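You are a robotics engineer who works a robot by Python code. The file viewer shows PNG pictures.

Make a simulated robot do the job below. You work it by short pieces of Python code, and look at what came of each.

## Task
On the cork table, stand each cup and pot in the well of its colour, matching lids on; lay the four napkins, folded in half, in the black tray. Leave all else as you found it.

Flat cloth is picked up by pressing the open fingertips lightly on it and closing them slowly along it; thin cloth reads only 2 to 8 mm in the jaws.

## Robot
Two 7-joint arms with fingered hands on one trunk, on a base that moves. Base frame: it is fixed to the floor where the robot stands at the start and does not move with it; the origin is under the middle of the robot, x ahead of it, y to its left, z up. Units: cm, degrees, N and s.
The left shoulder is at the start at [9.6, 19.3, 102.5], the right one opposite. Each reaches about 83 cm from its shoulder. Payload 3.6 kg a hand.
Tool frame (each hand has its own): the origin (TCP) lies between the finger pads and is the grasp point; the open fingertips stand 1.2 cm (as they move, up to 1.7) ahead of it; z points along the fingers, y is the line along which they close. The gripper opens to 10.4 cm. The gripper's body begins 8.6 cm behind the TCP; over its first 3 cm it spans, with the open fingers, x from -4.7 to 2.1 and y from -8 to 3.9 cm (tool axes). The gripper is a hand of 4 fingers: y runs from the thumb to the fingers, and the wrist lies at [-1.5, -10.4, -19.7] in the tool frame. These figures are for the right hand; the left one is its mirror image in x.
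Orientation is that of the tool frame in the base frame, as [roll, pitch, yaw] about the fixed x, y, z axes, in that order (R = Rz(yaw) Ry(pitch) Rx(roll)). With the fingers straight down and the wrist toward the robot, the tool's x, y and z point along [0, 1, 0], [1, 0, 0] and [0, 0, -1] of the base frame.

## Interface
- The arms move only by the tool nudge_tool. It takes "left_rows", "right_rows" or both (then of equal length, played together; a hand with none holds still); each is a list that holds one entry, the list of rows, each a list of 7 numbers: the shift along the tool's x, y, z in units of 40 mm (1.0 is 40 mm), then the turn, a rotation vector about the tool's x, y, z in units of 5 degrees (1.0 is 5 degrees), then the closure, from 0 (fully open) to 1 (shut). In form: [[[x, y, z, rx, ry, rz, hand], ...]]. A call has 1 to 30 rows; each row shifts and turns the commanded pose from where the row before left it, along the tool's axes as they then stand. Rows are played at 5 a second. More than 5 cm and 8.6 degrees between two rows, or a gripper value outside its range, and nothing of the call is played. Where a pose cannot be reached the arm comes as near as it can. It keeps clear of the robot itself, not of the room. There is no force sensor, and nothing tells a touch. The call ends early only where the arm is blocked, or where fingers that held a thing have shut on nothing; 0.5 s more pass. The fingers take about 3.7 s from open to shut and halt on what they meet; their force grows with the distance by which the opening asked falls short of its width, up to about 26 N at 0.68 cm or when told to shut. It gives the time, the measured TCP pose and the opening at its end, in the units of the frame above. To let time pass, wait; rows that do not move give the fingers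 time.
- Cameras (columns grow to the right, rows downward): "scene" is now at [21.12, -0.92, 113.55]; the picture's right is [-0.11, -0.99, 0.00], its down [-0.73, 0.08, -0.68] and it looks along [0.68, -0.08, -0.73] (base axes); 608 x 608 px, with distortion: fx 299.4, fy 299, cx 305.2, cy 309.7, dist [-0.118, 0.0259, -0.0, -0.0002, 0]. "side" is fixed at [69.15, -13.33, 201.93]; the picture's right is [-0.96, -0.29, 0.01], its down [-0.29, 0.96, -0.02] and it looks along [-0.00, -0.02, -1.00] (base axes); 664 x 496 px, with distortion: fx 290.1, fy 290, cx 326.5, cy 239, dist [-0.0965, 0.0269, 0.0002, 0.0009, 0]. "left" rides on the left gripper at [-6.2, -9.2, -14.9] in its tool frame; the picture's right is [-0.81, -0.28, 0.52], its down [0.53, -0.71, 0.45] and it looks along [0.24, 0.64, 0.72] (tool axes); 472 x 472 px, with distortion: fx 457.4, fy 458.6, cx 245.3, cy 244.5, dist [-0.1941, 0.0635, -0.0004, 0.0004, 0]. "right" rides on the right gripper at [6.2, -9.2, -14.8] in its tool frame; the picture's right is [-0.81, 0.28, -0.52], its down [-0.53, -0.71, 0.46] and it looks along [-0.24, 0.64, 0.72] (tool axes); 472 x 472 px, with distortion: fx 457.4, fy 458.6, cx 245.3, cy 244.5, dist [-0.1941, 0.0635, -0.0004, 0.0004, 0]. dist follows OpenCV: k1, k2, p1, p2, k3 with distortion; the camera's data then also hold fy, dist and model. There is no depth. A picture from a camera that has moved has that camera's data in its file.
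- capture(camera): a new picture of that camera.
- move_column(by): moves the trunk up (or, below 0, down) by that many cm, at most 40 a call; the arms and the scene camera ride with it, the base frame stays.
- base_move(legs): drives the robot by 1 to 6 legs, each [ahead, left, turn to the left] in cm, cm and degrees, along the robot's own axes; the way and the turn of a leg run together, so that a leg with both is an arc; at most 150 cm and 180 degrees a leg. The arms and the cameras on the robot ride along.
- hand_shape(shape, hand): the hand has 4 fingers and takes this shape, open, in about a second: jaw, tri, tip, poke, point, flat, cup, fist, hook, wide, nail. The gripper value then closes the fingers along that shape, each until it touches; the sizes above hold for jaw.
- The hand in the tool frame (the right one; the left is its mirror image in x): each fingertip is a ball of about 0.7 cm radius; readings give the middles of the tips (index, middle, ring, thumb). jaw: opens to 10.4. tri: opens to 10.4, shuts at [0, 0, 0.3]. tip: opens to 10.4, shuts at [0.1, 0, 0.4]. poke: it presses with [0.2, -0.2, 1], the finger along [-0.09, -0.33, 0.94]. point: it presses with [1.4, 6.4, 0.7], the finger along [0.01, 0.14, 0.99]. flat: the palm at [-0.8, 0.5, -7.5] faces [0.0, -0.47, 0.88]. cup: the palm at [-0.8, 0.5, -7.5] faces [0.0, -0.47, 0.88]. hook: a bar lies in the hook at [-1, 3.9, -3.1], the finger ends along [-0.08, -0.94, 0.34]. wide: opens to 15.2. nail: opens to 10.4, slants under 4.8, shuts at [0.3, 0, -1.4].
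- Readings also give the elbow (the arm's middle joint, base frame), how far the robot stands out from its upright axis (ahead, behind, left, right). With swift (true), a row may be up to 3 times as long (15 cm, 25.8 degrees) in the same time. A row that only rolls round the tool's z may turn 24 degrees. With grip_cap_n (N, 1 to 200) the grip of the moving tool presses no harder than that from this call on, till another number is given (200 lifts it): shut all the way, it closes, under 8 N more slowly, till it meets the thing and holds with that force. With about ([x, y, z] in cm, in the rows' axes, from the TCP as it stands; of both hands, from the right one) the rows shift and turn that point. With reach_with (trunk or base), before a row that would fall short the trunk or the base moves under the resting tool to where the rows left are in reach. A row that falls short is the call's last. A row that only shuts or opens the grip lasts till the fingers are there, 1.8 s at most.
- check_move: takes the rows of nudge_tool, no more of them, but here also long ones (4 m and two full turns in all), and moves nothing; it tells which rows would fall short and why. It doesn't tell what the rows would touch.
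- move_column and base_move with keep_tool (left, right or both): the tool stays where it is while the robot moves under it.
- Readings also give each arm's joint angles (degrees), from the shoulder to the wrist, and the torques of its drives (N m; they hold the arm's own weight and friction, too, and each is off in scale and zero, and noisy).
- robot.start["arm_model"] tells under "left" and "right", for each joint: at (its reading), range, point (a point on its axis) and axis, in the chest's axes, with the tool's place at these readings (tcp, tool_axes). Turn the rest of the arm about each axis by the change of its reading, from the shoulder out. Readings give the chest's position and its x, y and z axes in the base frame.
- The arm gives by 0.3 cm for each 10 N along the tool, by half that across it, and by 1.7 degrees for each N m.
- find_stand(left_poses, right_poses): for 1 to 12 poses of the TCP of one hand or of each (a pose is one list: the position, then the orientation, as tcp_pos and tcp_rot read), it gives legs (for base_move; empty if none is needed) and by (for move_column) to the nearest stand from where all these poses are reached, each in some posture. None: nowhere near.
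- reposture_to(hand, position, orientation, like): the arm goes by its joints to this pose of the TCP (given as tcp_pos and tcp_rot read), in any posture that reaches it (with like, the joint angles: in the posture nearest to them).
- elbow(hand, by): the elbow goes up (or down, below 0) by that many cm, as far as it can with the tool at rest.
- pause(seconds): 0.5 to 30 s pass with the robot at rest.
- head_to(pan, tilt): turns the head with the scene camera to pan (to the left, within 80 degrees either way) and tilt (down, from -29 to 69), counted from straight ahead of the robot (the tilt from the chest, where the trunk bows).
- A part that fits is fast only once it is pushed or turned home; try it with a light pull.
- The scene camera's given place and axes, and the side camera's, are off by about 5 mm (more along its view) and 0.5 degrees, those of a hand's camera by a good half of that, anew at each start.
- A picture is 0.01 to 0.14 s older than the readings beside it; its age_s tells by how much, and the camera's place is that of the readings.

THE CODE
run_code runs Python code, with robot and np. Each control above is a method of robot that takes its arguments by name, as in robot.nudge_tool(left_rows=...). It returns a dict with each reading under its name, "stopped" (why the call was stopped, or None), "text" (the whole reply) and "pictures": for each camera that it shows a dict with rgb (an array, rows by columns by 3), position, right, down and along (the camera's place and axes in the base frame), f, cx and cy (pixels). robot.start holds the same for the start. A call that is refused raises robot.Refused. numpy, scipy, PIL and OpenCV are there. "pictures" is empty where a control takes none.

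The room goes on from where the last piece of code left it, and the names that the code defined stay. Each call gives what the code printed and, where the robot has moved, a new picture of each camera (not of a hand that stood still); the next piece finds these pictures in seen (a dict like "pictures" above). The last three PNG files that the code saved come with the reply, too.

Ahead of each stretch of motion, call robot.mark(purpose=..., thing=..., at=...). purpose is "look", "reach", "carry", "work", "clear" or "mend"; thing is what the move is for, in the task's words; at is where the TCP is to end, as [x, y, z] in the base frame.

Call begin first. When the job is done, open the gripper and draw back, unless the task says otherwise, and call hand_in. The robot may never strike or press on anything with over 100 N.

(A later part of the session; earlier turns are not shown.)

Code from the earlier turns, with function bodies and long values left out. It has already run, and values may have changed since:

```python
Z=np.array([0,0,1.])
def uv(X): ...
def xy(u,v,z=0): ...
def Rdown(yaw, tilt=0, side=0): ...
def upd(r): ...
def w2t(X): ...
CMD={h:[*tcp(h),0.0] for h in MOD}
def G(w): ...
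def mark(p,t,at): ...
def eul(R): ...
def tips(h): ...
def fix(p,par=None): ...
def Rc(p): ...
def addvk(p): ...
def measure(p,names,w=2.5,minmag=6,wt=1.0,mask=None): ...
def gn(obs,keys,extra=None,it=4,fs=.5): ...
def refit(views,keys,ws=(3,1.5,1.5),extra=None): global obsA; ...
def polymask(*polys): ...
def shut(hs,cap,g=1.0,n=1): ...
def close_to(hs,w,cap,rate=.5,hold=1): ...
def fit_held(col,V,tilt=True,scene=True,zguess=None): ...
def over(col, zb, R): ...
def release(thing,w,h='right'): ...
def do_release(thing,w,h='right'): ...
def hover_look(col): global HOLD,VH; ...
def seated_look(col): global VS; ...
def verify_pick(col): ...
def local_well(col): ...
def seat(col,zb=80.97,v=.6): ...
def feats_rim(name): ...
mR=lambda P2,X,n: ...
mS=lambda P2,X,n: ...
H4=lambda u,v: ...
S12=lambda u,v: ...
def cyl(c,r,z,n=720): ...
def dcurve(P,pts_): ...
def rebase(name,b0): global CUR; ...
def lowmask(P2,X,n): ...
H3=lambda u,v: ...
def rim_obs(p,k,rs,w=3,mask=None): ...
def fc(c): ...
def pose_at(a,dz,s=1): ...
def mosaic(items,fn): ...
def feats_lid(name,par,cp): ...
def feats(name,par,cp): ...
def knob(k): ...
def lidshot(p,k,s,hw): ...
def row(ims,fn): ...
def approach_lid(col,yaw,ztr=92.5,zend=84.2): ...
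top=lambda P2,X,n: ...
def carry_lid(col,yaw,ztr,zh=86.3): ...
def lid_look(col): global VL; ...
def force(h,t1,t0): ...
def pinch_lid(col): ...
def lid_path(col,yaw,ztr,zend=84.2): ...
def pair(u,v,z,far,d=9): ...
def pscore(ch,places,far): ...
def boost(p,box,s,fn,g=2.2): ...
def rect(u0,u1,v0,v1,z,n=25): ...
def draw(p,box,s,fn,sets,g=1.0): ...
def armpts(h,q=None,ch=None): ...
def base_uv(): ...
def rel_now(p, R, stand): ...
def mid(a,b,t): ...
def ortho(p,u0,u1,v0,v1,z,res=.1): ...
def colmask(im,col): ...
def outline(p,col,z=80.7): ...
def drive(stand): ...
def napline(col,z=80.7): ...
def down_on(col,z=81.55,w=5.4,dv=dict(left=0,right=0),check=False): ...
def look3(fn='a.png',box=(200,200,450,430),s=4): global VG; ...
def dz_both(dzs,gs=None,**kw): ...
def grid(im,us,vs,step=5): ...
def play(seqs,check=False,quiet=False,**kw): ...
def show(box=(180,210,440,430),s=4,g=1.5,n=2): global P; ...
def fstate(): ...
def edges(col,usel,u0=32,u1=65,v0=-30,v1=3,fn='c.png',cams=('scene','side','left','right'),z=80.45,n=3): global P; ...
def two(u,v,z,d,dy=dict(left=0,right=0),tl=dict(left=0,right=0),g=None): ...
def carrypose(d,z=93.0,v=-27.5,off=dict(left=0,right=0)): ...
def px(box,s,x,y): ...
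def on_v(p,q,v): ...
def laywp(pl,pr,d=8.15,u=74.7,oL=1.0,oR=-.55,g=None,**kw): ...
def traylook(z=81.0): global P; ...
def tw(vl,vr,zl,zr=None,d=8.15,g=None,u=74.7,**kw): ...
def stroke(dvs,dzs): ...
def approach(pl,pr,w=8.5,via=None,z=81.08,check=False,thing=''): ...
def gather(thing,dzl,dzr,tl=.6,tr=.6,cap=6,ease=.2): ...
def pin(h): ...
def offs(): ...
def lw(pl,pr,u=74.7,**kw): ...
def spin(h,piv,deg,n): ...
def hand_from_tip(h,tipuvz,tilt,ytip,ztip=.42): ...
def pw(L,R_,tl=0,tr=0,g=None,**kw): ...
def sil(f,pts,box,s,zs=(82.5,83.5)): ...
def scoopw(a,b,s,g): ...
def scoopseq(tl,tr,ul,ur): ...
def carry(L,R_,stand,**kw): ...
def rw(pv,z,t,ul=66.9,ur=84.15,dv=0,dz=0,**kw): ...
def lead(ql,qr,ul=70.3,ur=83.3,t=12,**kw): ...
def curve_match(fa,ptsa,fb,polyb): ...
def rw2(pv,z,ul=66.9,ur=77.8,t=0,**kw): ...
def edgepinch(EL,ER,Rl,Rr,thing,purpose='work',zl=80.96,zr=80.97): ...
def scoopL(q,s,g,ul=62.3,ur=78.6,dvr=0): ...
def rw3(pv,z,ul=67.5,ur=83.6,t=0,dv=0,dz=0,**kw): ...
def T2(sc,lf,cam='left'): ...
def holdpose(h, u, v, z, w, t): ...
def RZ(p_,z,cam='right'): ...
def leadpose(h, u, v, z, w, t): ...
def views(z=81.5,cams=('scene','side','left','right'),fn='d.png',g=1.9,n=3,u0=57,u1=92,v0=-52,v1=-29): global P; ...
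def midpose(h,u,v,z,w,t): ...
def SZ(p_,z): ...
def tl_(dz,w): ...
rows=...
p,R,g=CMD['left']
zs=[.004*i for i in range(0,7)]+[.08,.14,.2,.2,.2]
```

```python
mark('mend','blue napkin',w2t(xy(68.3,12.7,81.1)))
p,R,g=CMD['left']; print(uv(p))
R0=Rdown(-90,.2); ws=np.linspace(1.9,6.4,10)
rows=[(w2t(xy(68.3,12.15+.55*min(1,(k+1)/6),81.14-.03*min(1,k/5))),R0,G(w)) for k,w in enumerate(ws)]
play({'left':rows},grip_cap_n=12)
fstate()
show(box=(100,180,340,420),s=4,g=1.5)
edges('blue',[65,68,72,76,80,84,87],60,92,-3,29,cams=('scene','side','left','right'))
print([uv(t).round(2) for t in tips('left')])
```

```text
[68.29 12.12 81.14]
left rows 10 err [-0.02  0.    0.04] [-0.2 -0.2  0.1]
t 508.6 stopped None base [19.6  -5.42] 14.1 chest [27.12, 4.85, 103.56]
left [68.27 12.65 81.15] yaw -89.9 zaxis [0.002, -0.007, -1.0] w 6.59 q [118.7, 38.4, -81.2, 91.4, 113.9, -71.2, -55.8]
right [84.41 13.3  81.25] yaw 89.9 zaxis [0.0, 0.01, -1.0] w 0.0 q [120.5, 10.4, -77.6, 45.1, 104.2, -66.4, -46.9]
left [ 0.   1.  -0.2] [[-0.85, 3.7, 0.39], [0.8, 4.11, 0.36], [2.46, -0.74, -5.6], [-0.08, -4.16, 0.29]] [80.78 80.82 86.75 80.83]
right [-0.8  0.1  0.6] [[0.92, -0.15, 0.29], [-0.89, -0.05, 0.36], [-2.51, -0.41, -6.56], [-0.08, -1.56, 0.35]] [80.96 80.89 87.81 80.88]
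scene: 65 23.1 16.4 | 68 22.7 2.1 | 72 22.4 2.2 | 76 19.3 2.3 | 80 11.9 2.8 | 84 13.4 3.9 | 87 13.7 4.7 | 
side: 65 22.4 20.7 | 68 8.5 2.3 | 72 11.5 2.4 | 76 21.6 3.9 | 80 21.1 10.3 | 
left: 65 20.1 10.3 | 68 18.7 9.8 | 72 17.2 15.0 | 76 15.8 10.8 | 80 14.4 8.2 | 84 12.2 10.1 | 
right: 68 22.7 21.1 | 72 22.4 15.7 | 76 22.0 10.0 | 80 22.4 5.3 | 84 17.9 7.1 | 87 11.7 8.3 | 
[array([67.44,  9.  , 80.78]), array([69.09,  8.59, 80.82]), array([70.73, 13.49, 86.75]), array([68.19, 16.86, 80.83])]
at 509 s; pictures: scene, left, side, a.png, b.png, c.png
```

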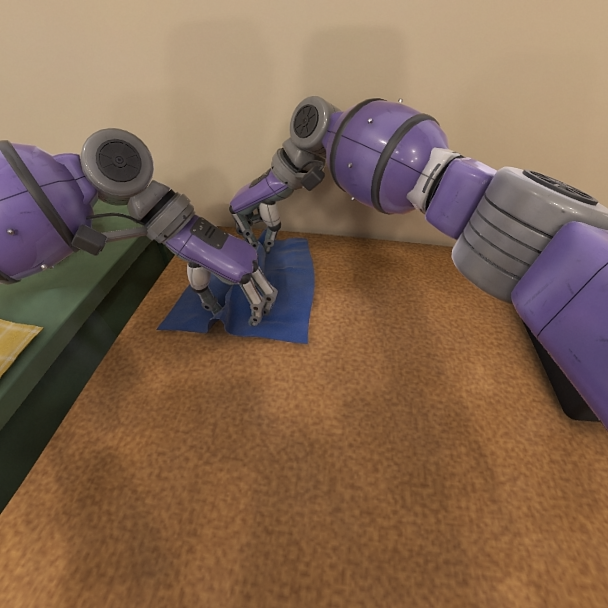

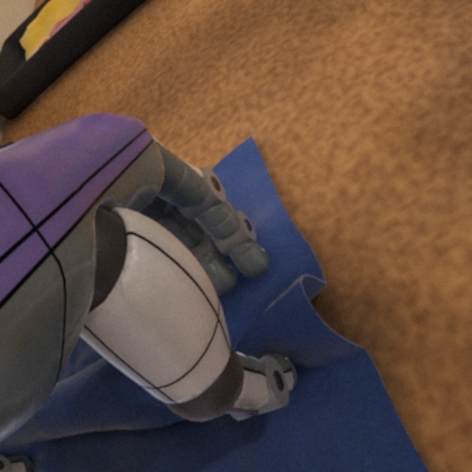

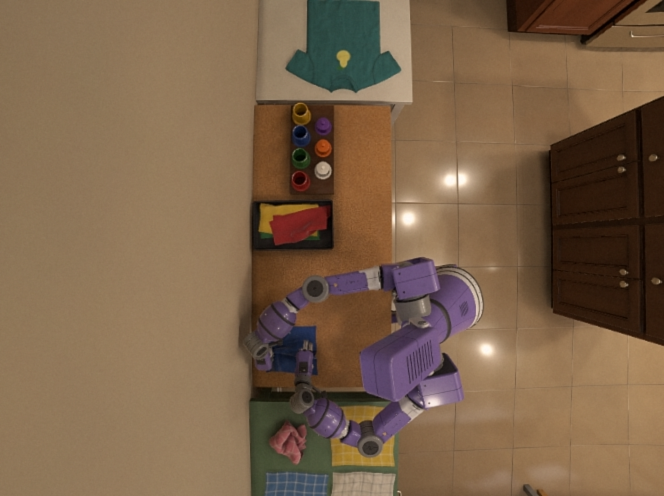

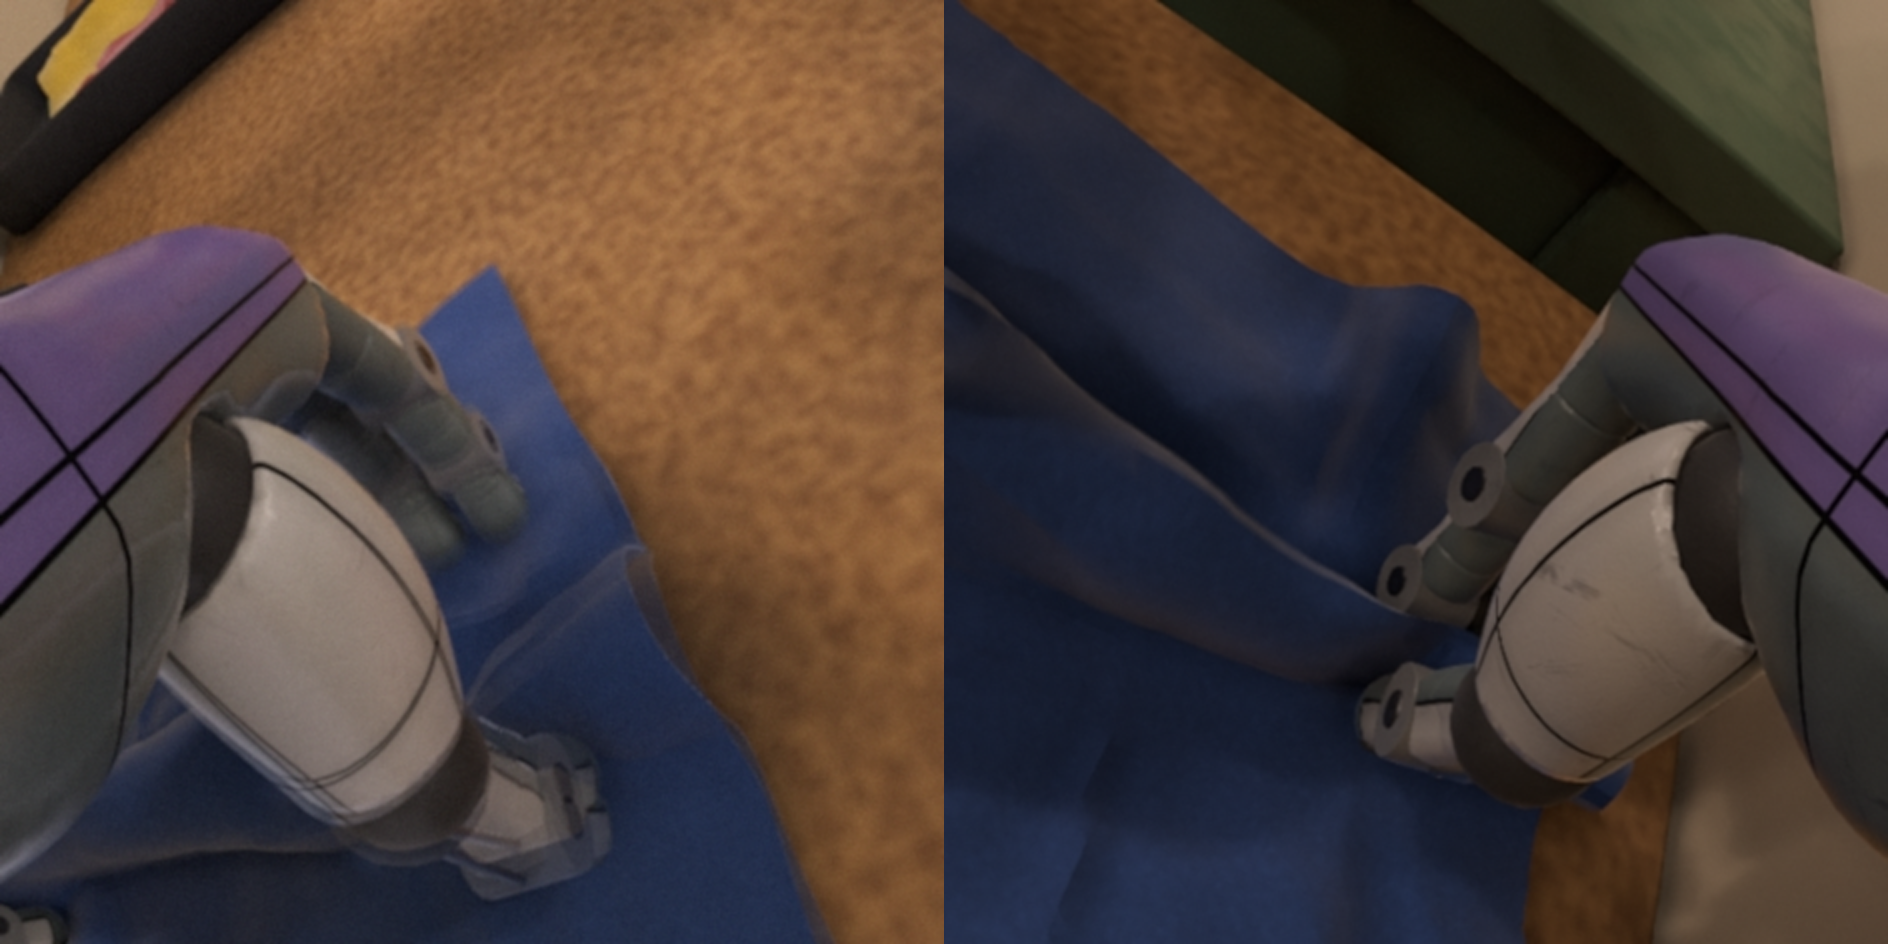

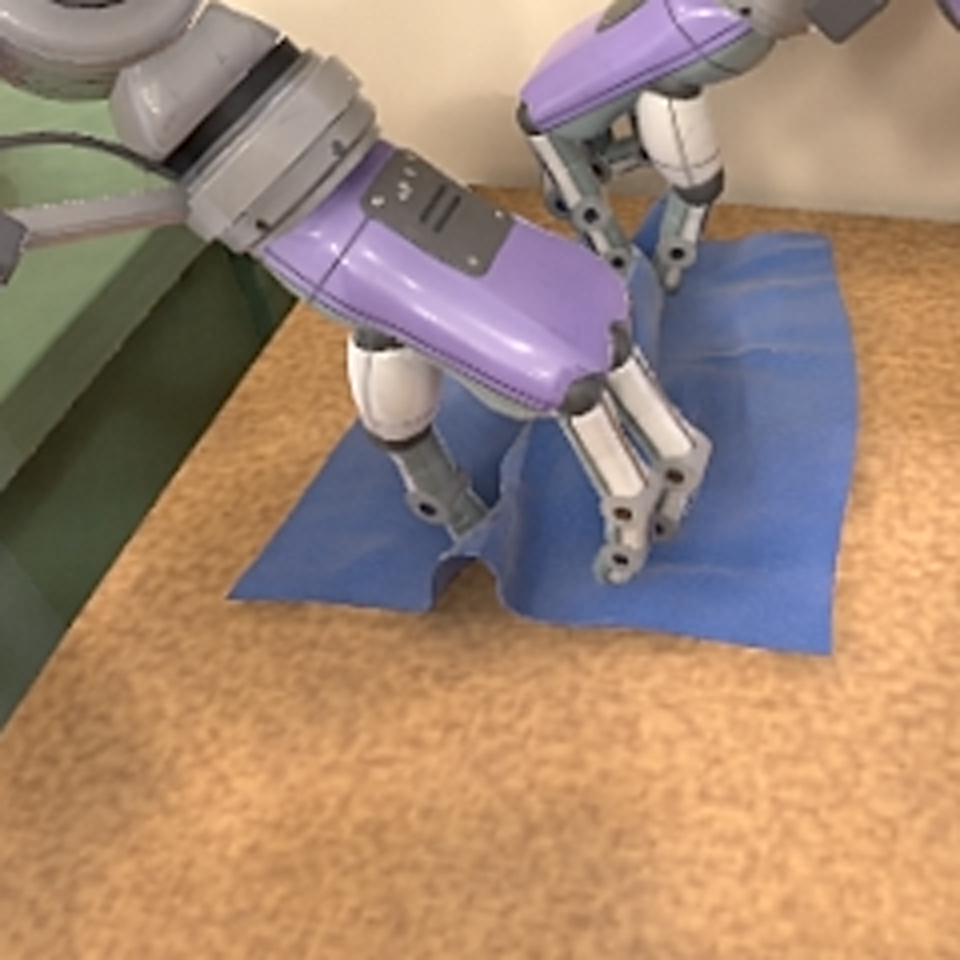

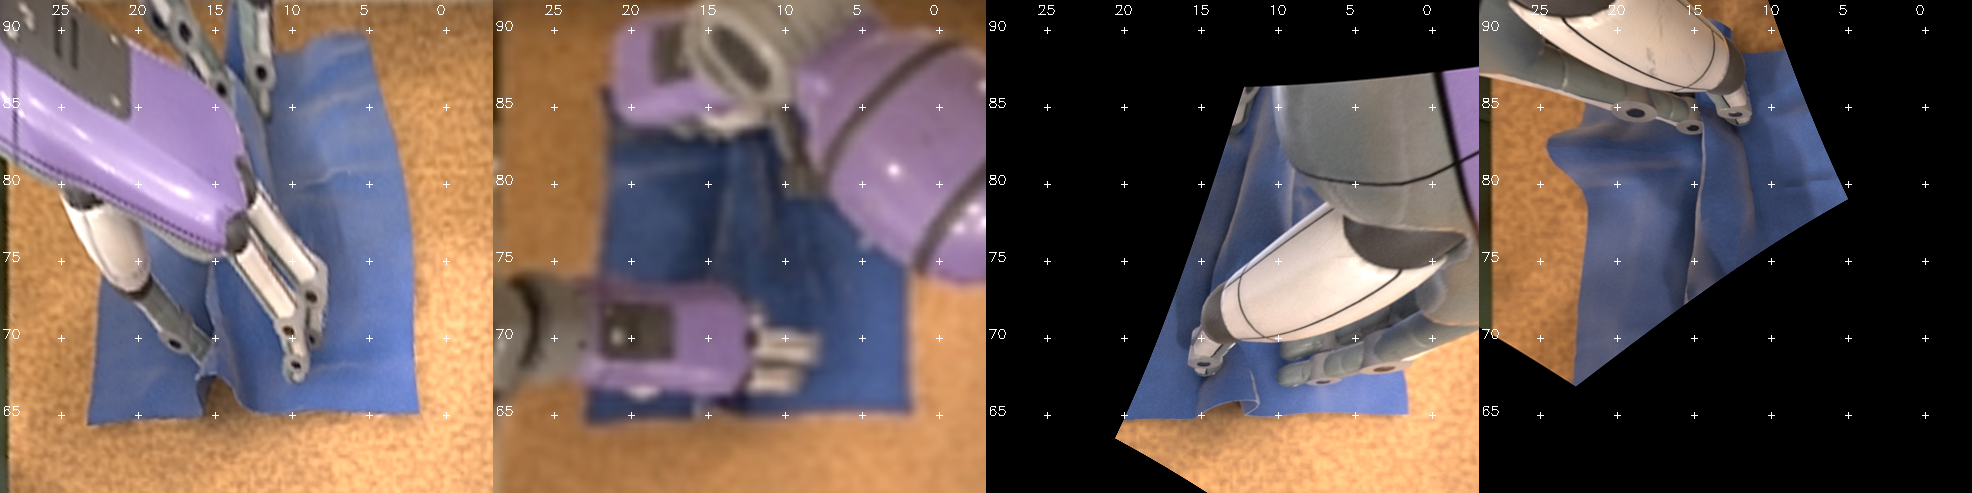

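```python
r=robot.capture(camera='left'); print(r['text'][:1500]); print(r.keys())
```

```text
taken
dict_keys(['stopped', 'text', 'taken', 'pictures'])
at 509 s; pictures: none, as the robot has not moved
```

```python
upd(robot.pause(seconds=.5))
fstate()
show(box=(100,180,340,420),s=4,g=1.5)
edges('blue',[65,68,72,76,80,84,87],60,92,-3,29,cams=('scene','side','left','right'))
print([uv(t).round(2) for t in tips('left')])
```

```text
t 509.6 stopped None base [19.6  -5.42] 14.1 chest [27.12, 4.83, 103.56]
left [68.24 12.59 81.16] yaw -89.9 zaxis [0.002, -0.009, -1.0] w 4.03 q [118.6, 38.4, -81.1, 91.4, 114.0, -71.2, -55.9]
right [84.4  13.29 81.25] yaw 89.9 zaxis [0.0, 0.01, -1.0] w 0.0 q [120.5, 10.4, -77.6, 45.1, 104.2, -66.3, -47.0]
left [ 1.3 -1.5  0.4] [[-0.84, 2.62, 0.41], [0.78, 2.86, 0.38], [2.54, -0.52, -6.12], [0.0, -2.57, 0.25]] [80.77 80.81 87.28 80.89]
right [-0.6  0.2  0.5] [[0.92, -0.15, 0.29], [-0.83, -0.14, 0.42], [-2.51, -0.41, -6.56], [-0.08, -1.56, 0.35]] [80.96 80.83 87.81 80.88]
scene: 65 23.2 2.4 | 68 22.7 2.5 | 72 22.4 2.5 | 76 19.4 2.5 | 80 11.9 3.0 | 84 13.5 3.9 | 87 13.7 4.7 | 
side: 65 22.5 20.6 | 68 8.8 2.7 | 72 11.5 2.7 | 76 21.6 4.2 | 80 21.1 10.4 | 
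left: 65 20.1 2.1 | 68 18.8 10.1 | 72 17.2 2.5 | 76 15.8 11.0 | 80 14.5 8.4 | 84 12.3 10.2 | 
right: 68 22.6 21.1 | 72 22.5 15.8 | 76 22.0 10.0 | 80 22.3 5.3 | 84 17.8 7.1 | 87 11.7 8.3 | 
[array([67.42, 10.02, 80.77]), array([69.04,  9.79, 80.81]), array([70.78, 13.23, 87.28]), array([68.25, 15.22, 80.89])]
at 510 s; pictures: scene, side, a.png, b.png, c.png
```

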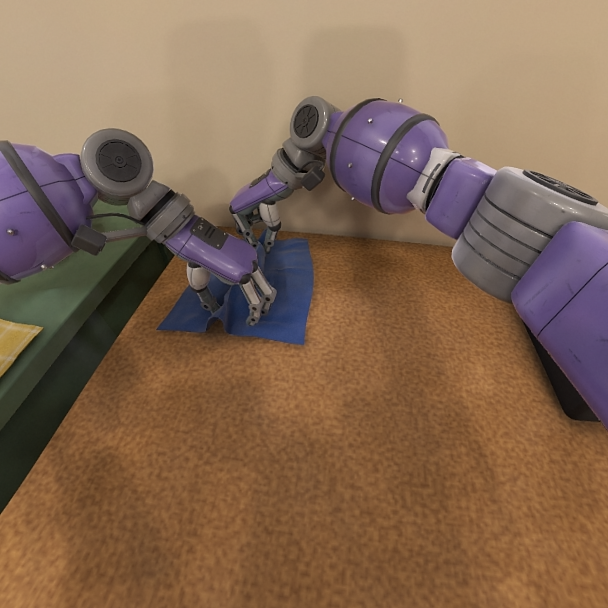

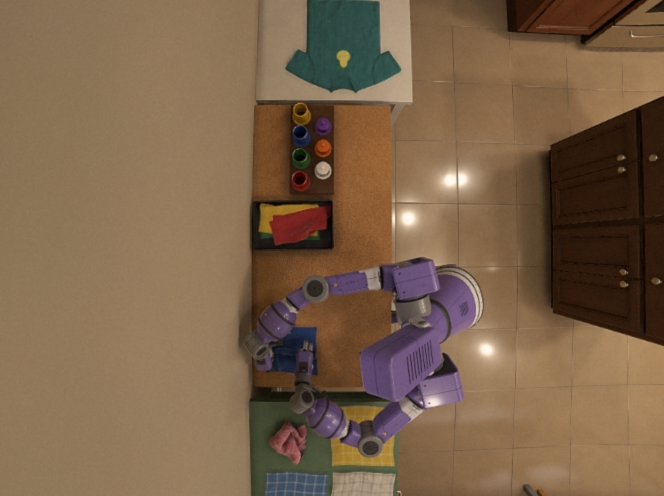

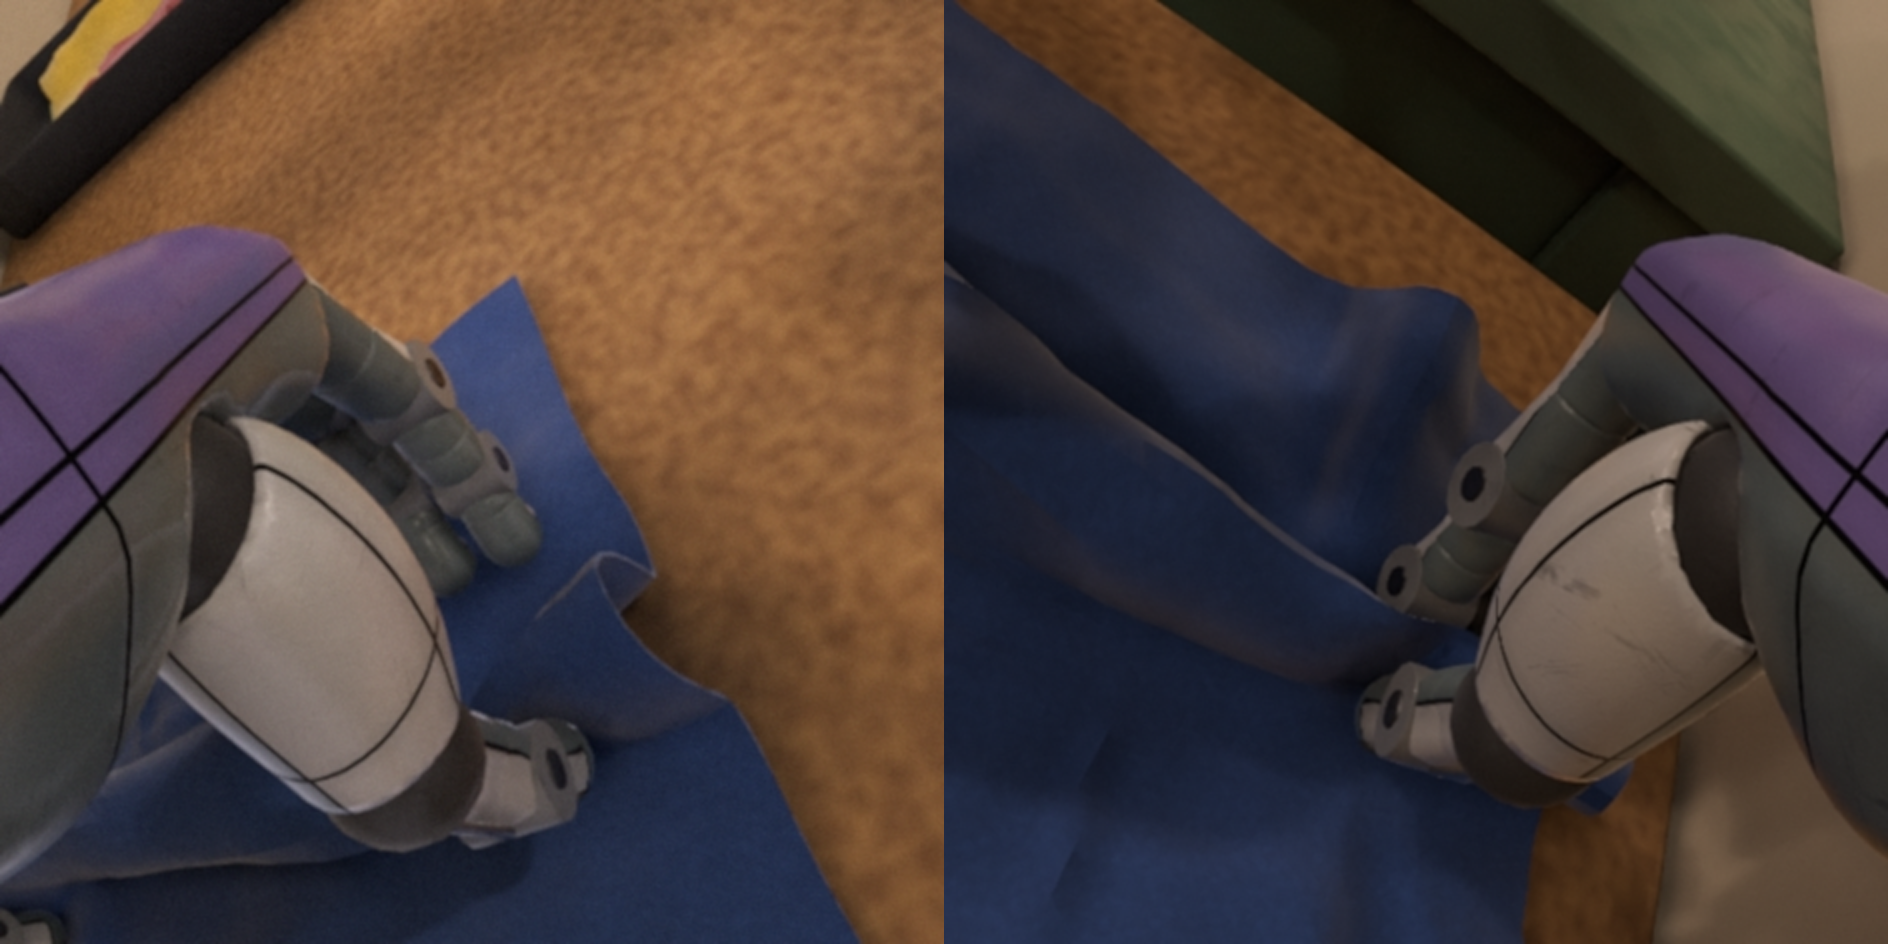

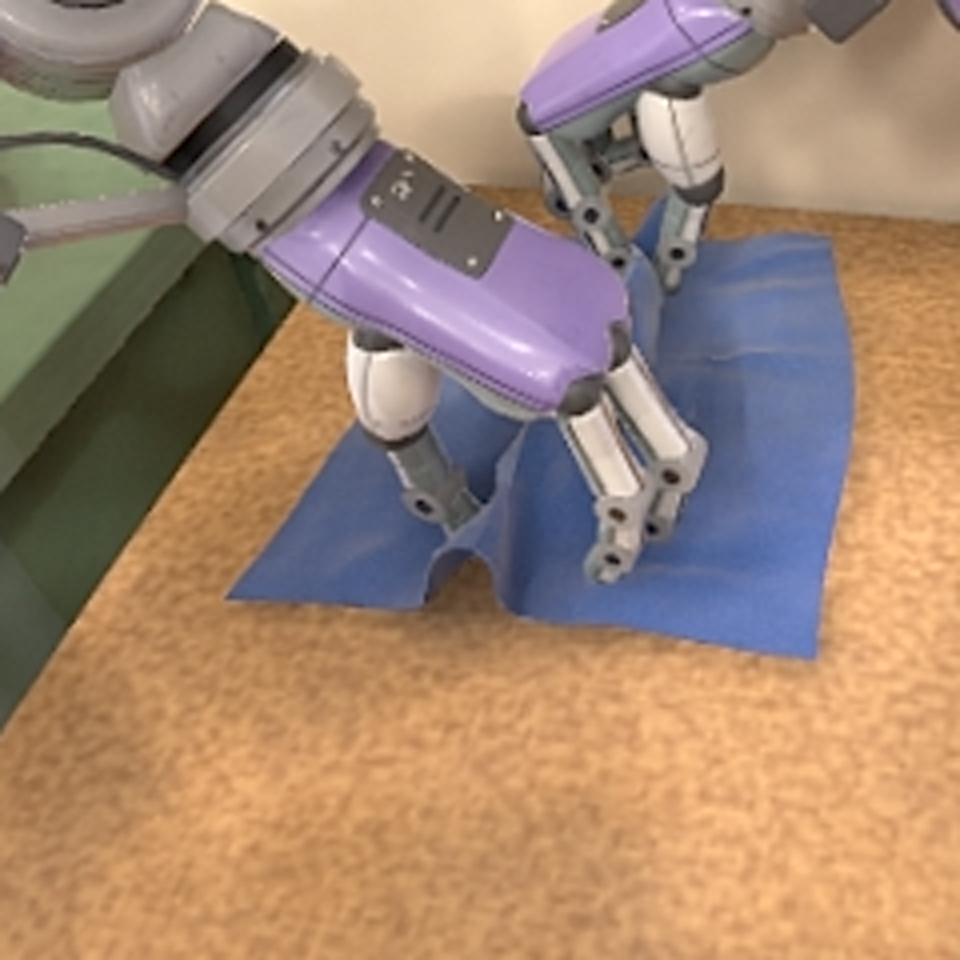

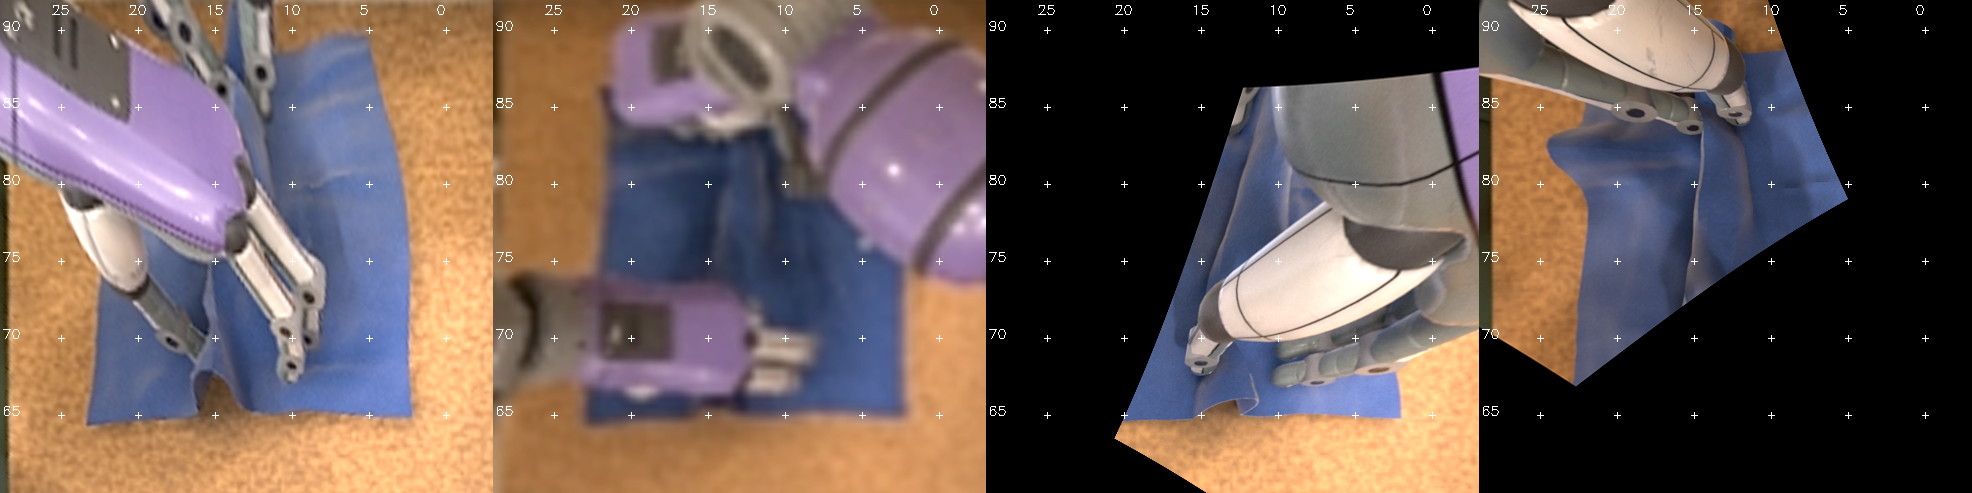

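```python
p,R,g=CMD['left']
dv=w2t(xy(65,-40,80))-w2t(xy(65,-41,80))   # unit +v
mark('work','blue napkin',p+1.4*dv)
sh=[.2,.48,.76,1.04,1.28,1.4,1.4,1.4,1.4,1.4,1.4]; zs=[-.03,-.03,-.03,-.02,-.01,.0,.04,.1,.15,.15,.15]
play({'left':[(p+s*dv+z*Z,R,1.0) for s,z in zip(sh,zs)]},grip_cap_n=7)
fstate()
show(box=(100,180,340,420),s=4,g=1.5)
edges('blue',[65,68,72,76,80,84,87],60,92,-3,29,cams=('scene','side','left','right'))
print(pin('left'),pin('right'))
```

```text
left rows 11 err [-0.06  0.07 -0.05] [-0.1 -0.1  0.1]
t 512.4 stopped None base [19.6  -5.42] 14.1 chest [27.13, 4.85, 103.56]
left [68.22 14.11 81.21] yaw -89.9 zaxis [0.002, -0.005, -1.0] w 1.09 q [118.3, 39.8, -80.5, 90.7, 114.4, -72.6, -57.5]
right [84.41 13.3  81.25] yaw 89.9 zaxis [0.0, 0.01, -1.0] w 0.0 q [120.5, 10.4, -77.6, 45.1, 104.2, -66.4, -46.9]
left [ 0.6 -0.3 -3.1] [[-0.83, 0.81, 0.36], [0.88, 1.11, 0.23], [2.5, -0.54, -6.55], [-0.08, -0.71, 0.08]] [80.85 80.99 87.76 81.13]
right [-0.9  0.2  0.6] [[0.92, -0.15, 0.29], [-0.83, -0.14, 0.42], [-2.51, -0.41, -6.56], [-0.08, -1.56, 0.35]] [80.96 80.83 87.81 80.88]
scene: 65 22.7 5.0 | 68 22.3 4.7 | 72 22.1 4.1 | 76 20.8 3.6 | 80 14.2 3.7 | 84 15.4 4.2 | 87 18.1 4.5 | 
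side: 65 22.1 5.2 | 68 11.6 4.8 | 72 13.3 4.2 | 76 21.5 4.1 | 80 21.1 10.4 | 
left: 65 21.6 4.8 | 68 20.3 4.8 | 72 18.8 15.3 | 76 17.3 11.3 | 80 15.9 9.7 | 84 13.7 11.8 | 
right: 68 22.3 21.1 | 72 22.2 16.0 | 76 21.8 9.9 | 80 22.4 5.3 | 84 17.8 7.1 | 87 11.7 8.3 | 
[68.21 14.05 81.02] [84.44 12.51 80.89]
at 512 s; pictures: scene, left, side, a.png, b.png, c.png
```

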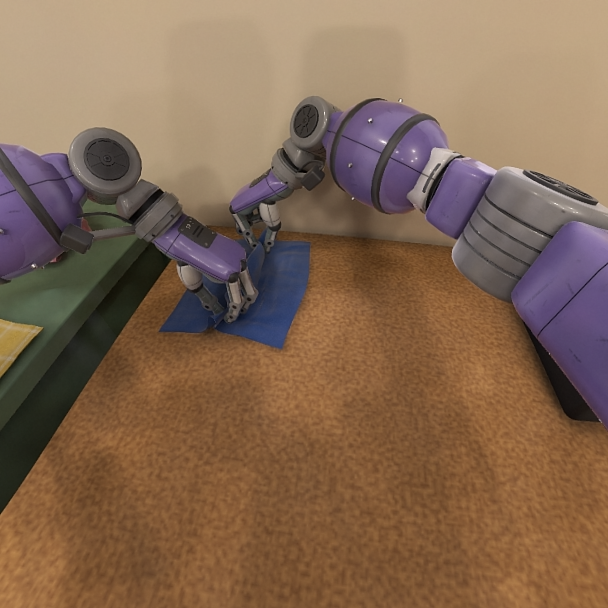

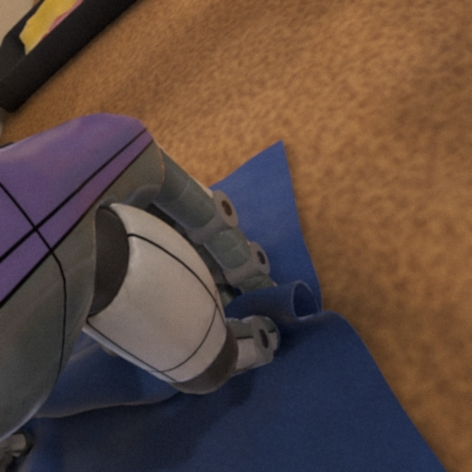

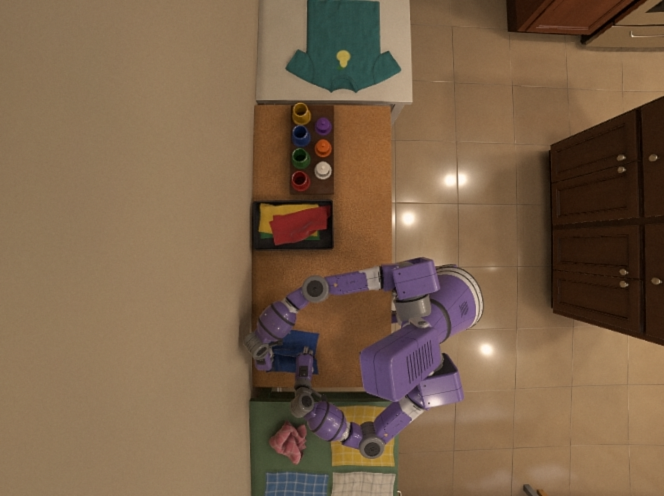

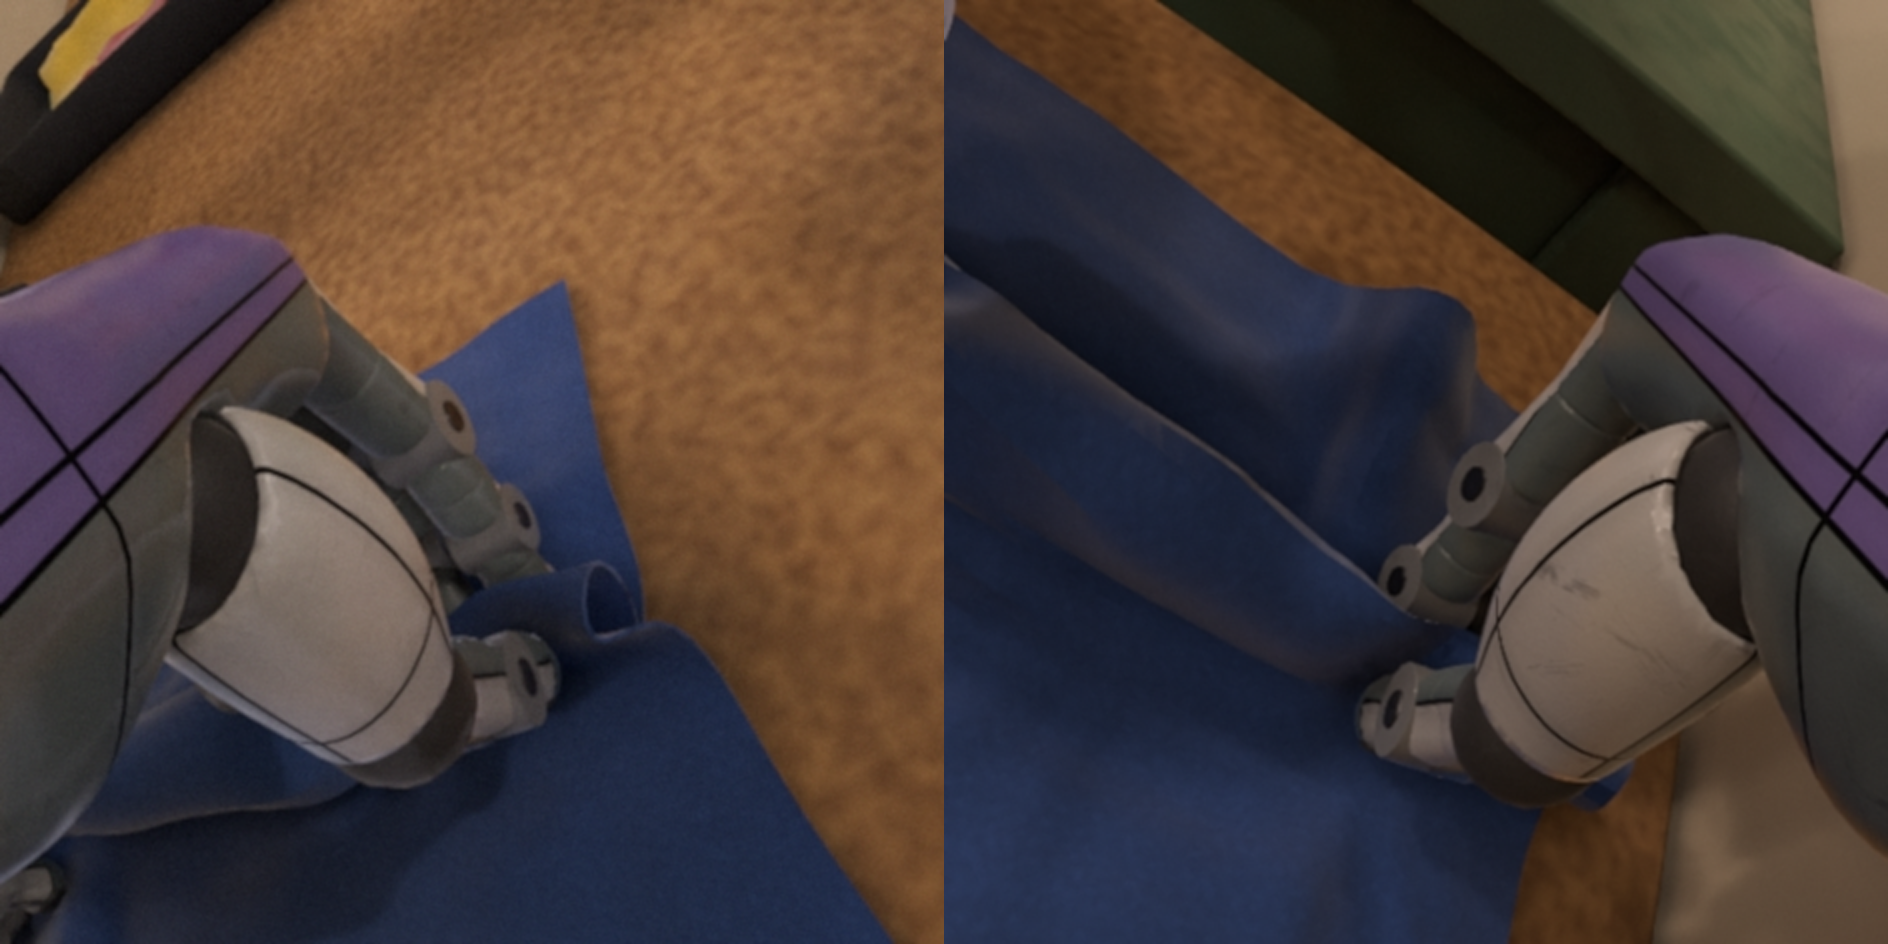

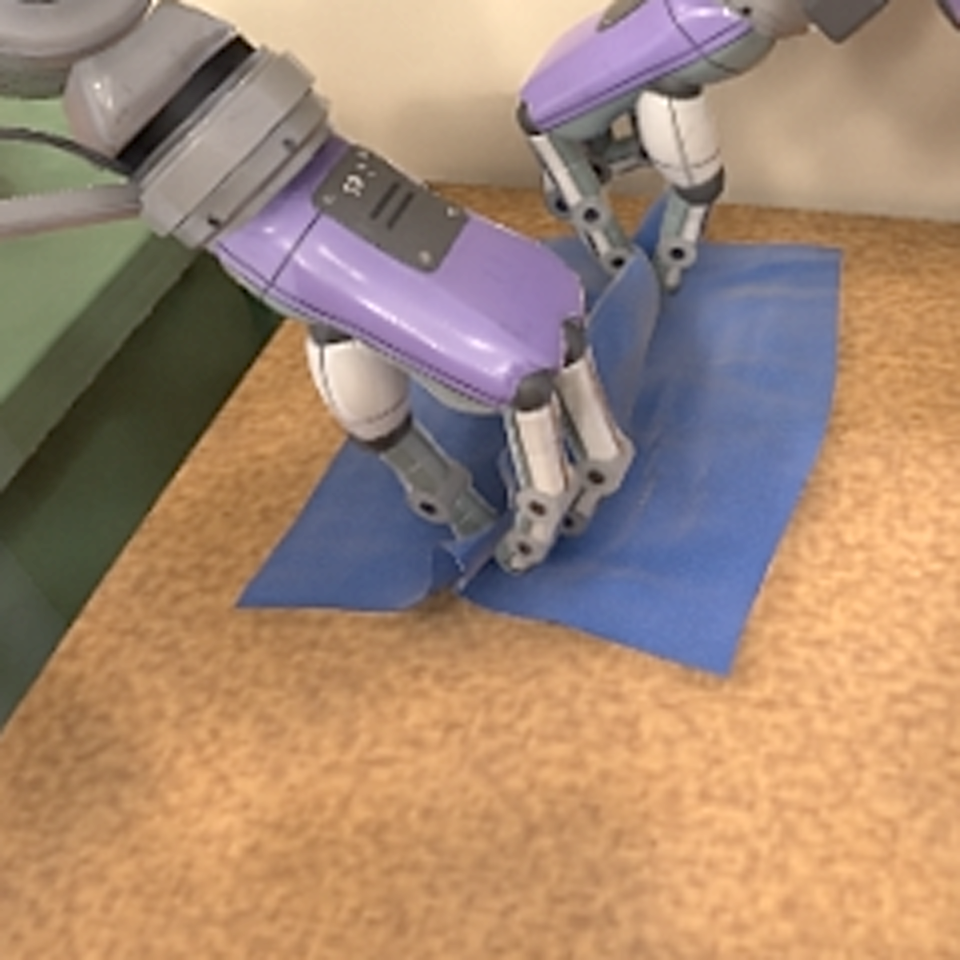

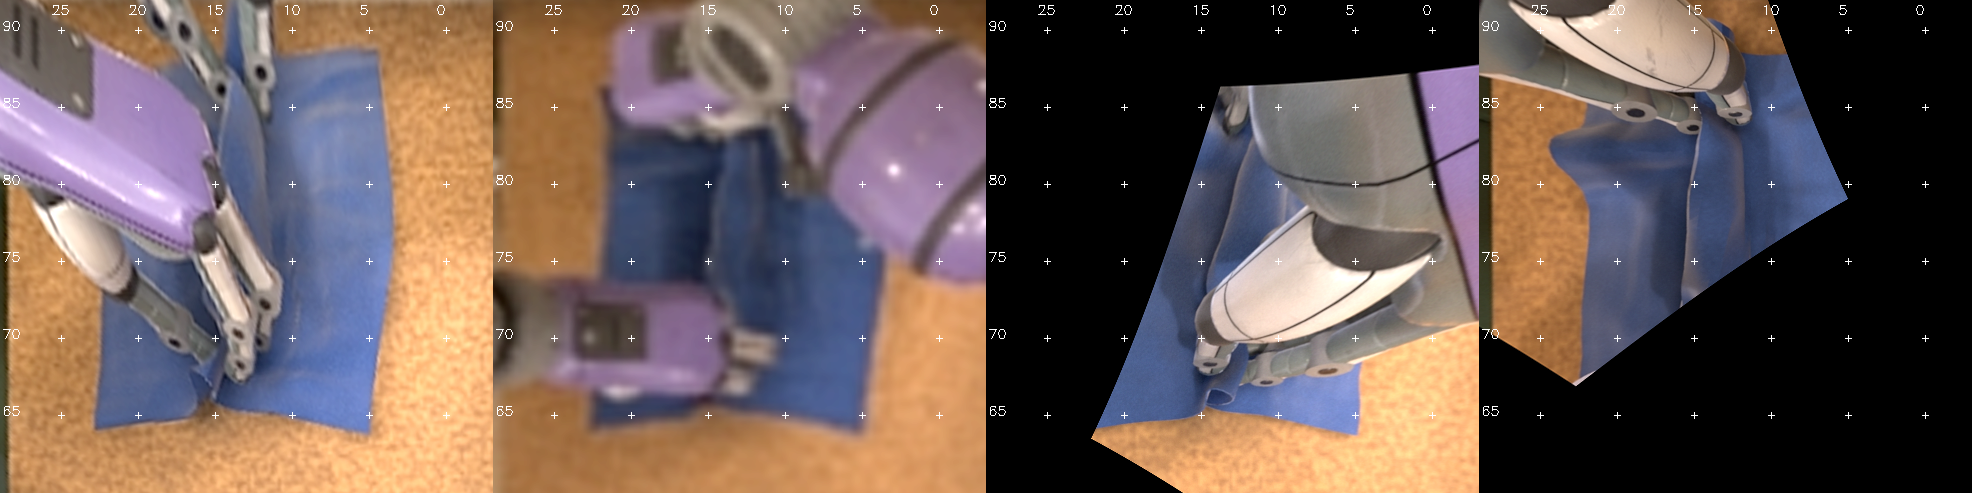

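```python
mark('carry','blue napkin',w2t(xy(76.3,12.8,84)))
pl,Rl,_=CMD['left']; pr,Rr,_=CMD['right']
zs=[.15,.3,.45,.7,1.2,2.0,2.8]
play({'left':[(pl+z*Z-dv*.1*z,Rl,1.0) for z in zs],'right':[(pr+z*Z+dv*.1*z,Rr,1.0) for z in zs]})
fstate()
show(box=(100,180,340,420),s=4,g=1.5)
```

```text
left rows 7 err [ 0.    0.04 -0.04] [ 0.  -0.1  0.1]
right rows 7 err [-0.01  0.07 -0.08] [ 0.1  0.  -0.1]
t 514.3 stopped None base [19.6  -5.42] 14.1 chest [27.16, 4.86, 103.56]
left [68.29 13.8  84.02] yaw -89.9 zaxis [0.002, -0.003, -1.0] w 0.74 q [120.7, 39.3, -78.8, 90.8, 115.4, -75.1, -55.3]
right [84.48 13.63 83.9 ] yaw 89.9 zaxis [0.0, 0.012, -1.0] w 0.0 q [122.9, 9.5, -76.4, 44.0, 104.2, -68.8, -46.0]
left [-0.7  0.7 -2.6] [[-0.79, 0.63, 0.3], [0.91, 1.0, 0.16], [2.5, -0.54, -6.55], [-0.01, -0.57, 0.17]] [83.72 83.87 90.57 83.85]
right [-0.3  0.1 -3.2] [[0.92, -0.15, 0.29], [-0.83, -0.14, 0.42], [-2.51, -0.41, -6.56], [0.04, -1.38, 0.3]] [83.61 83.48 90.45 83.58]
at 515 s; pictures: scene, right, left, side, a.png, b.png
```

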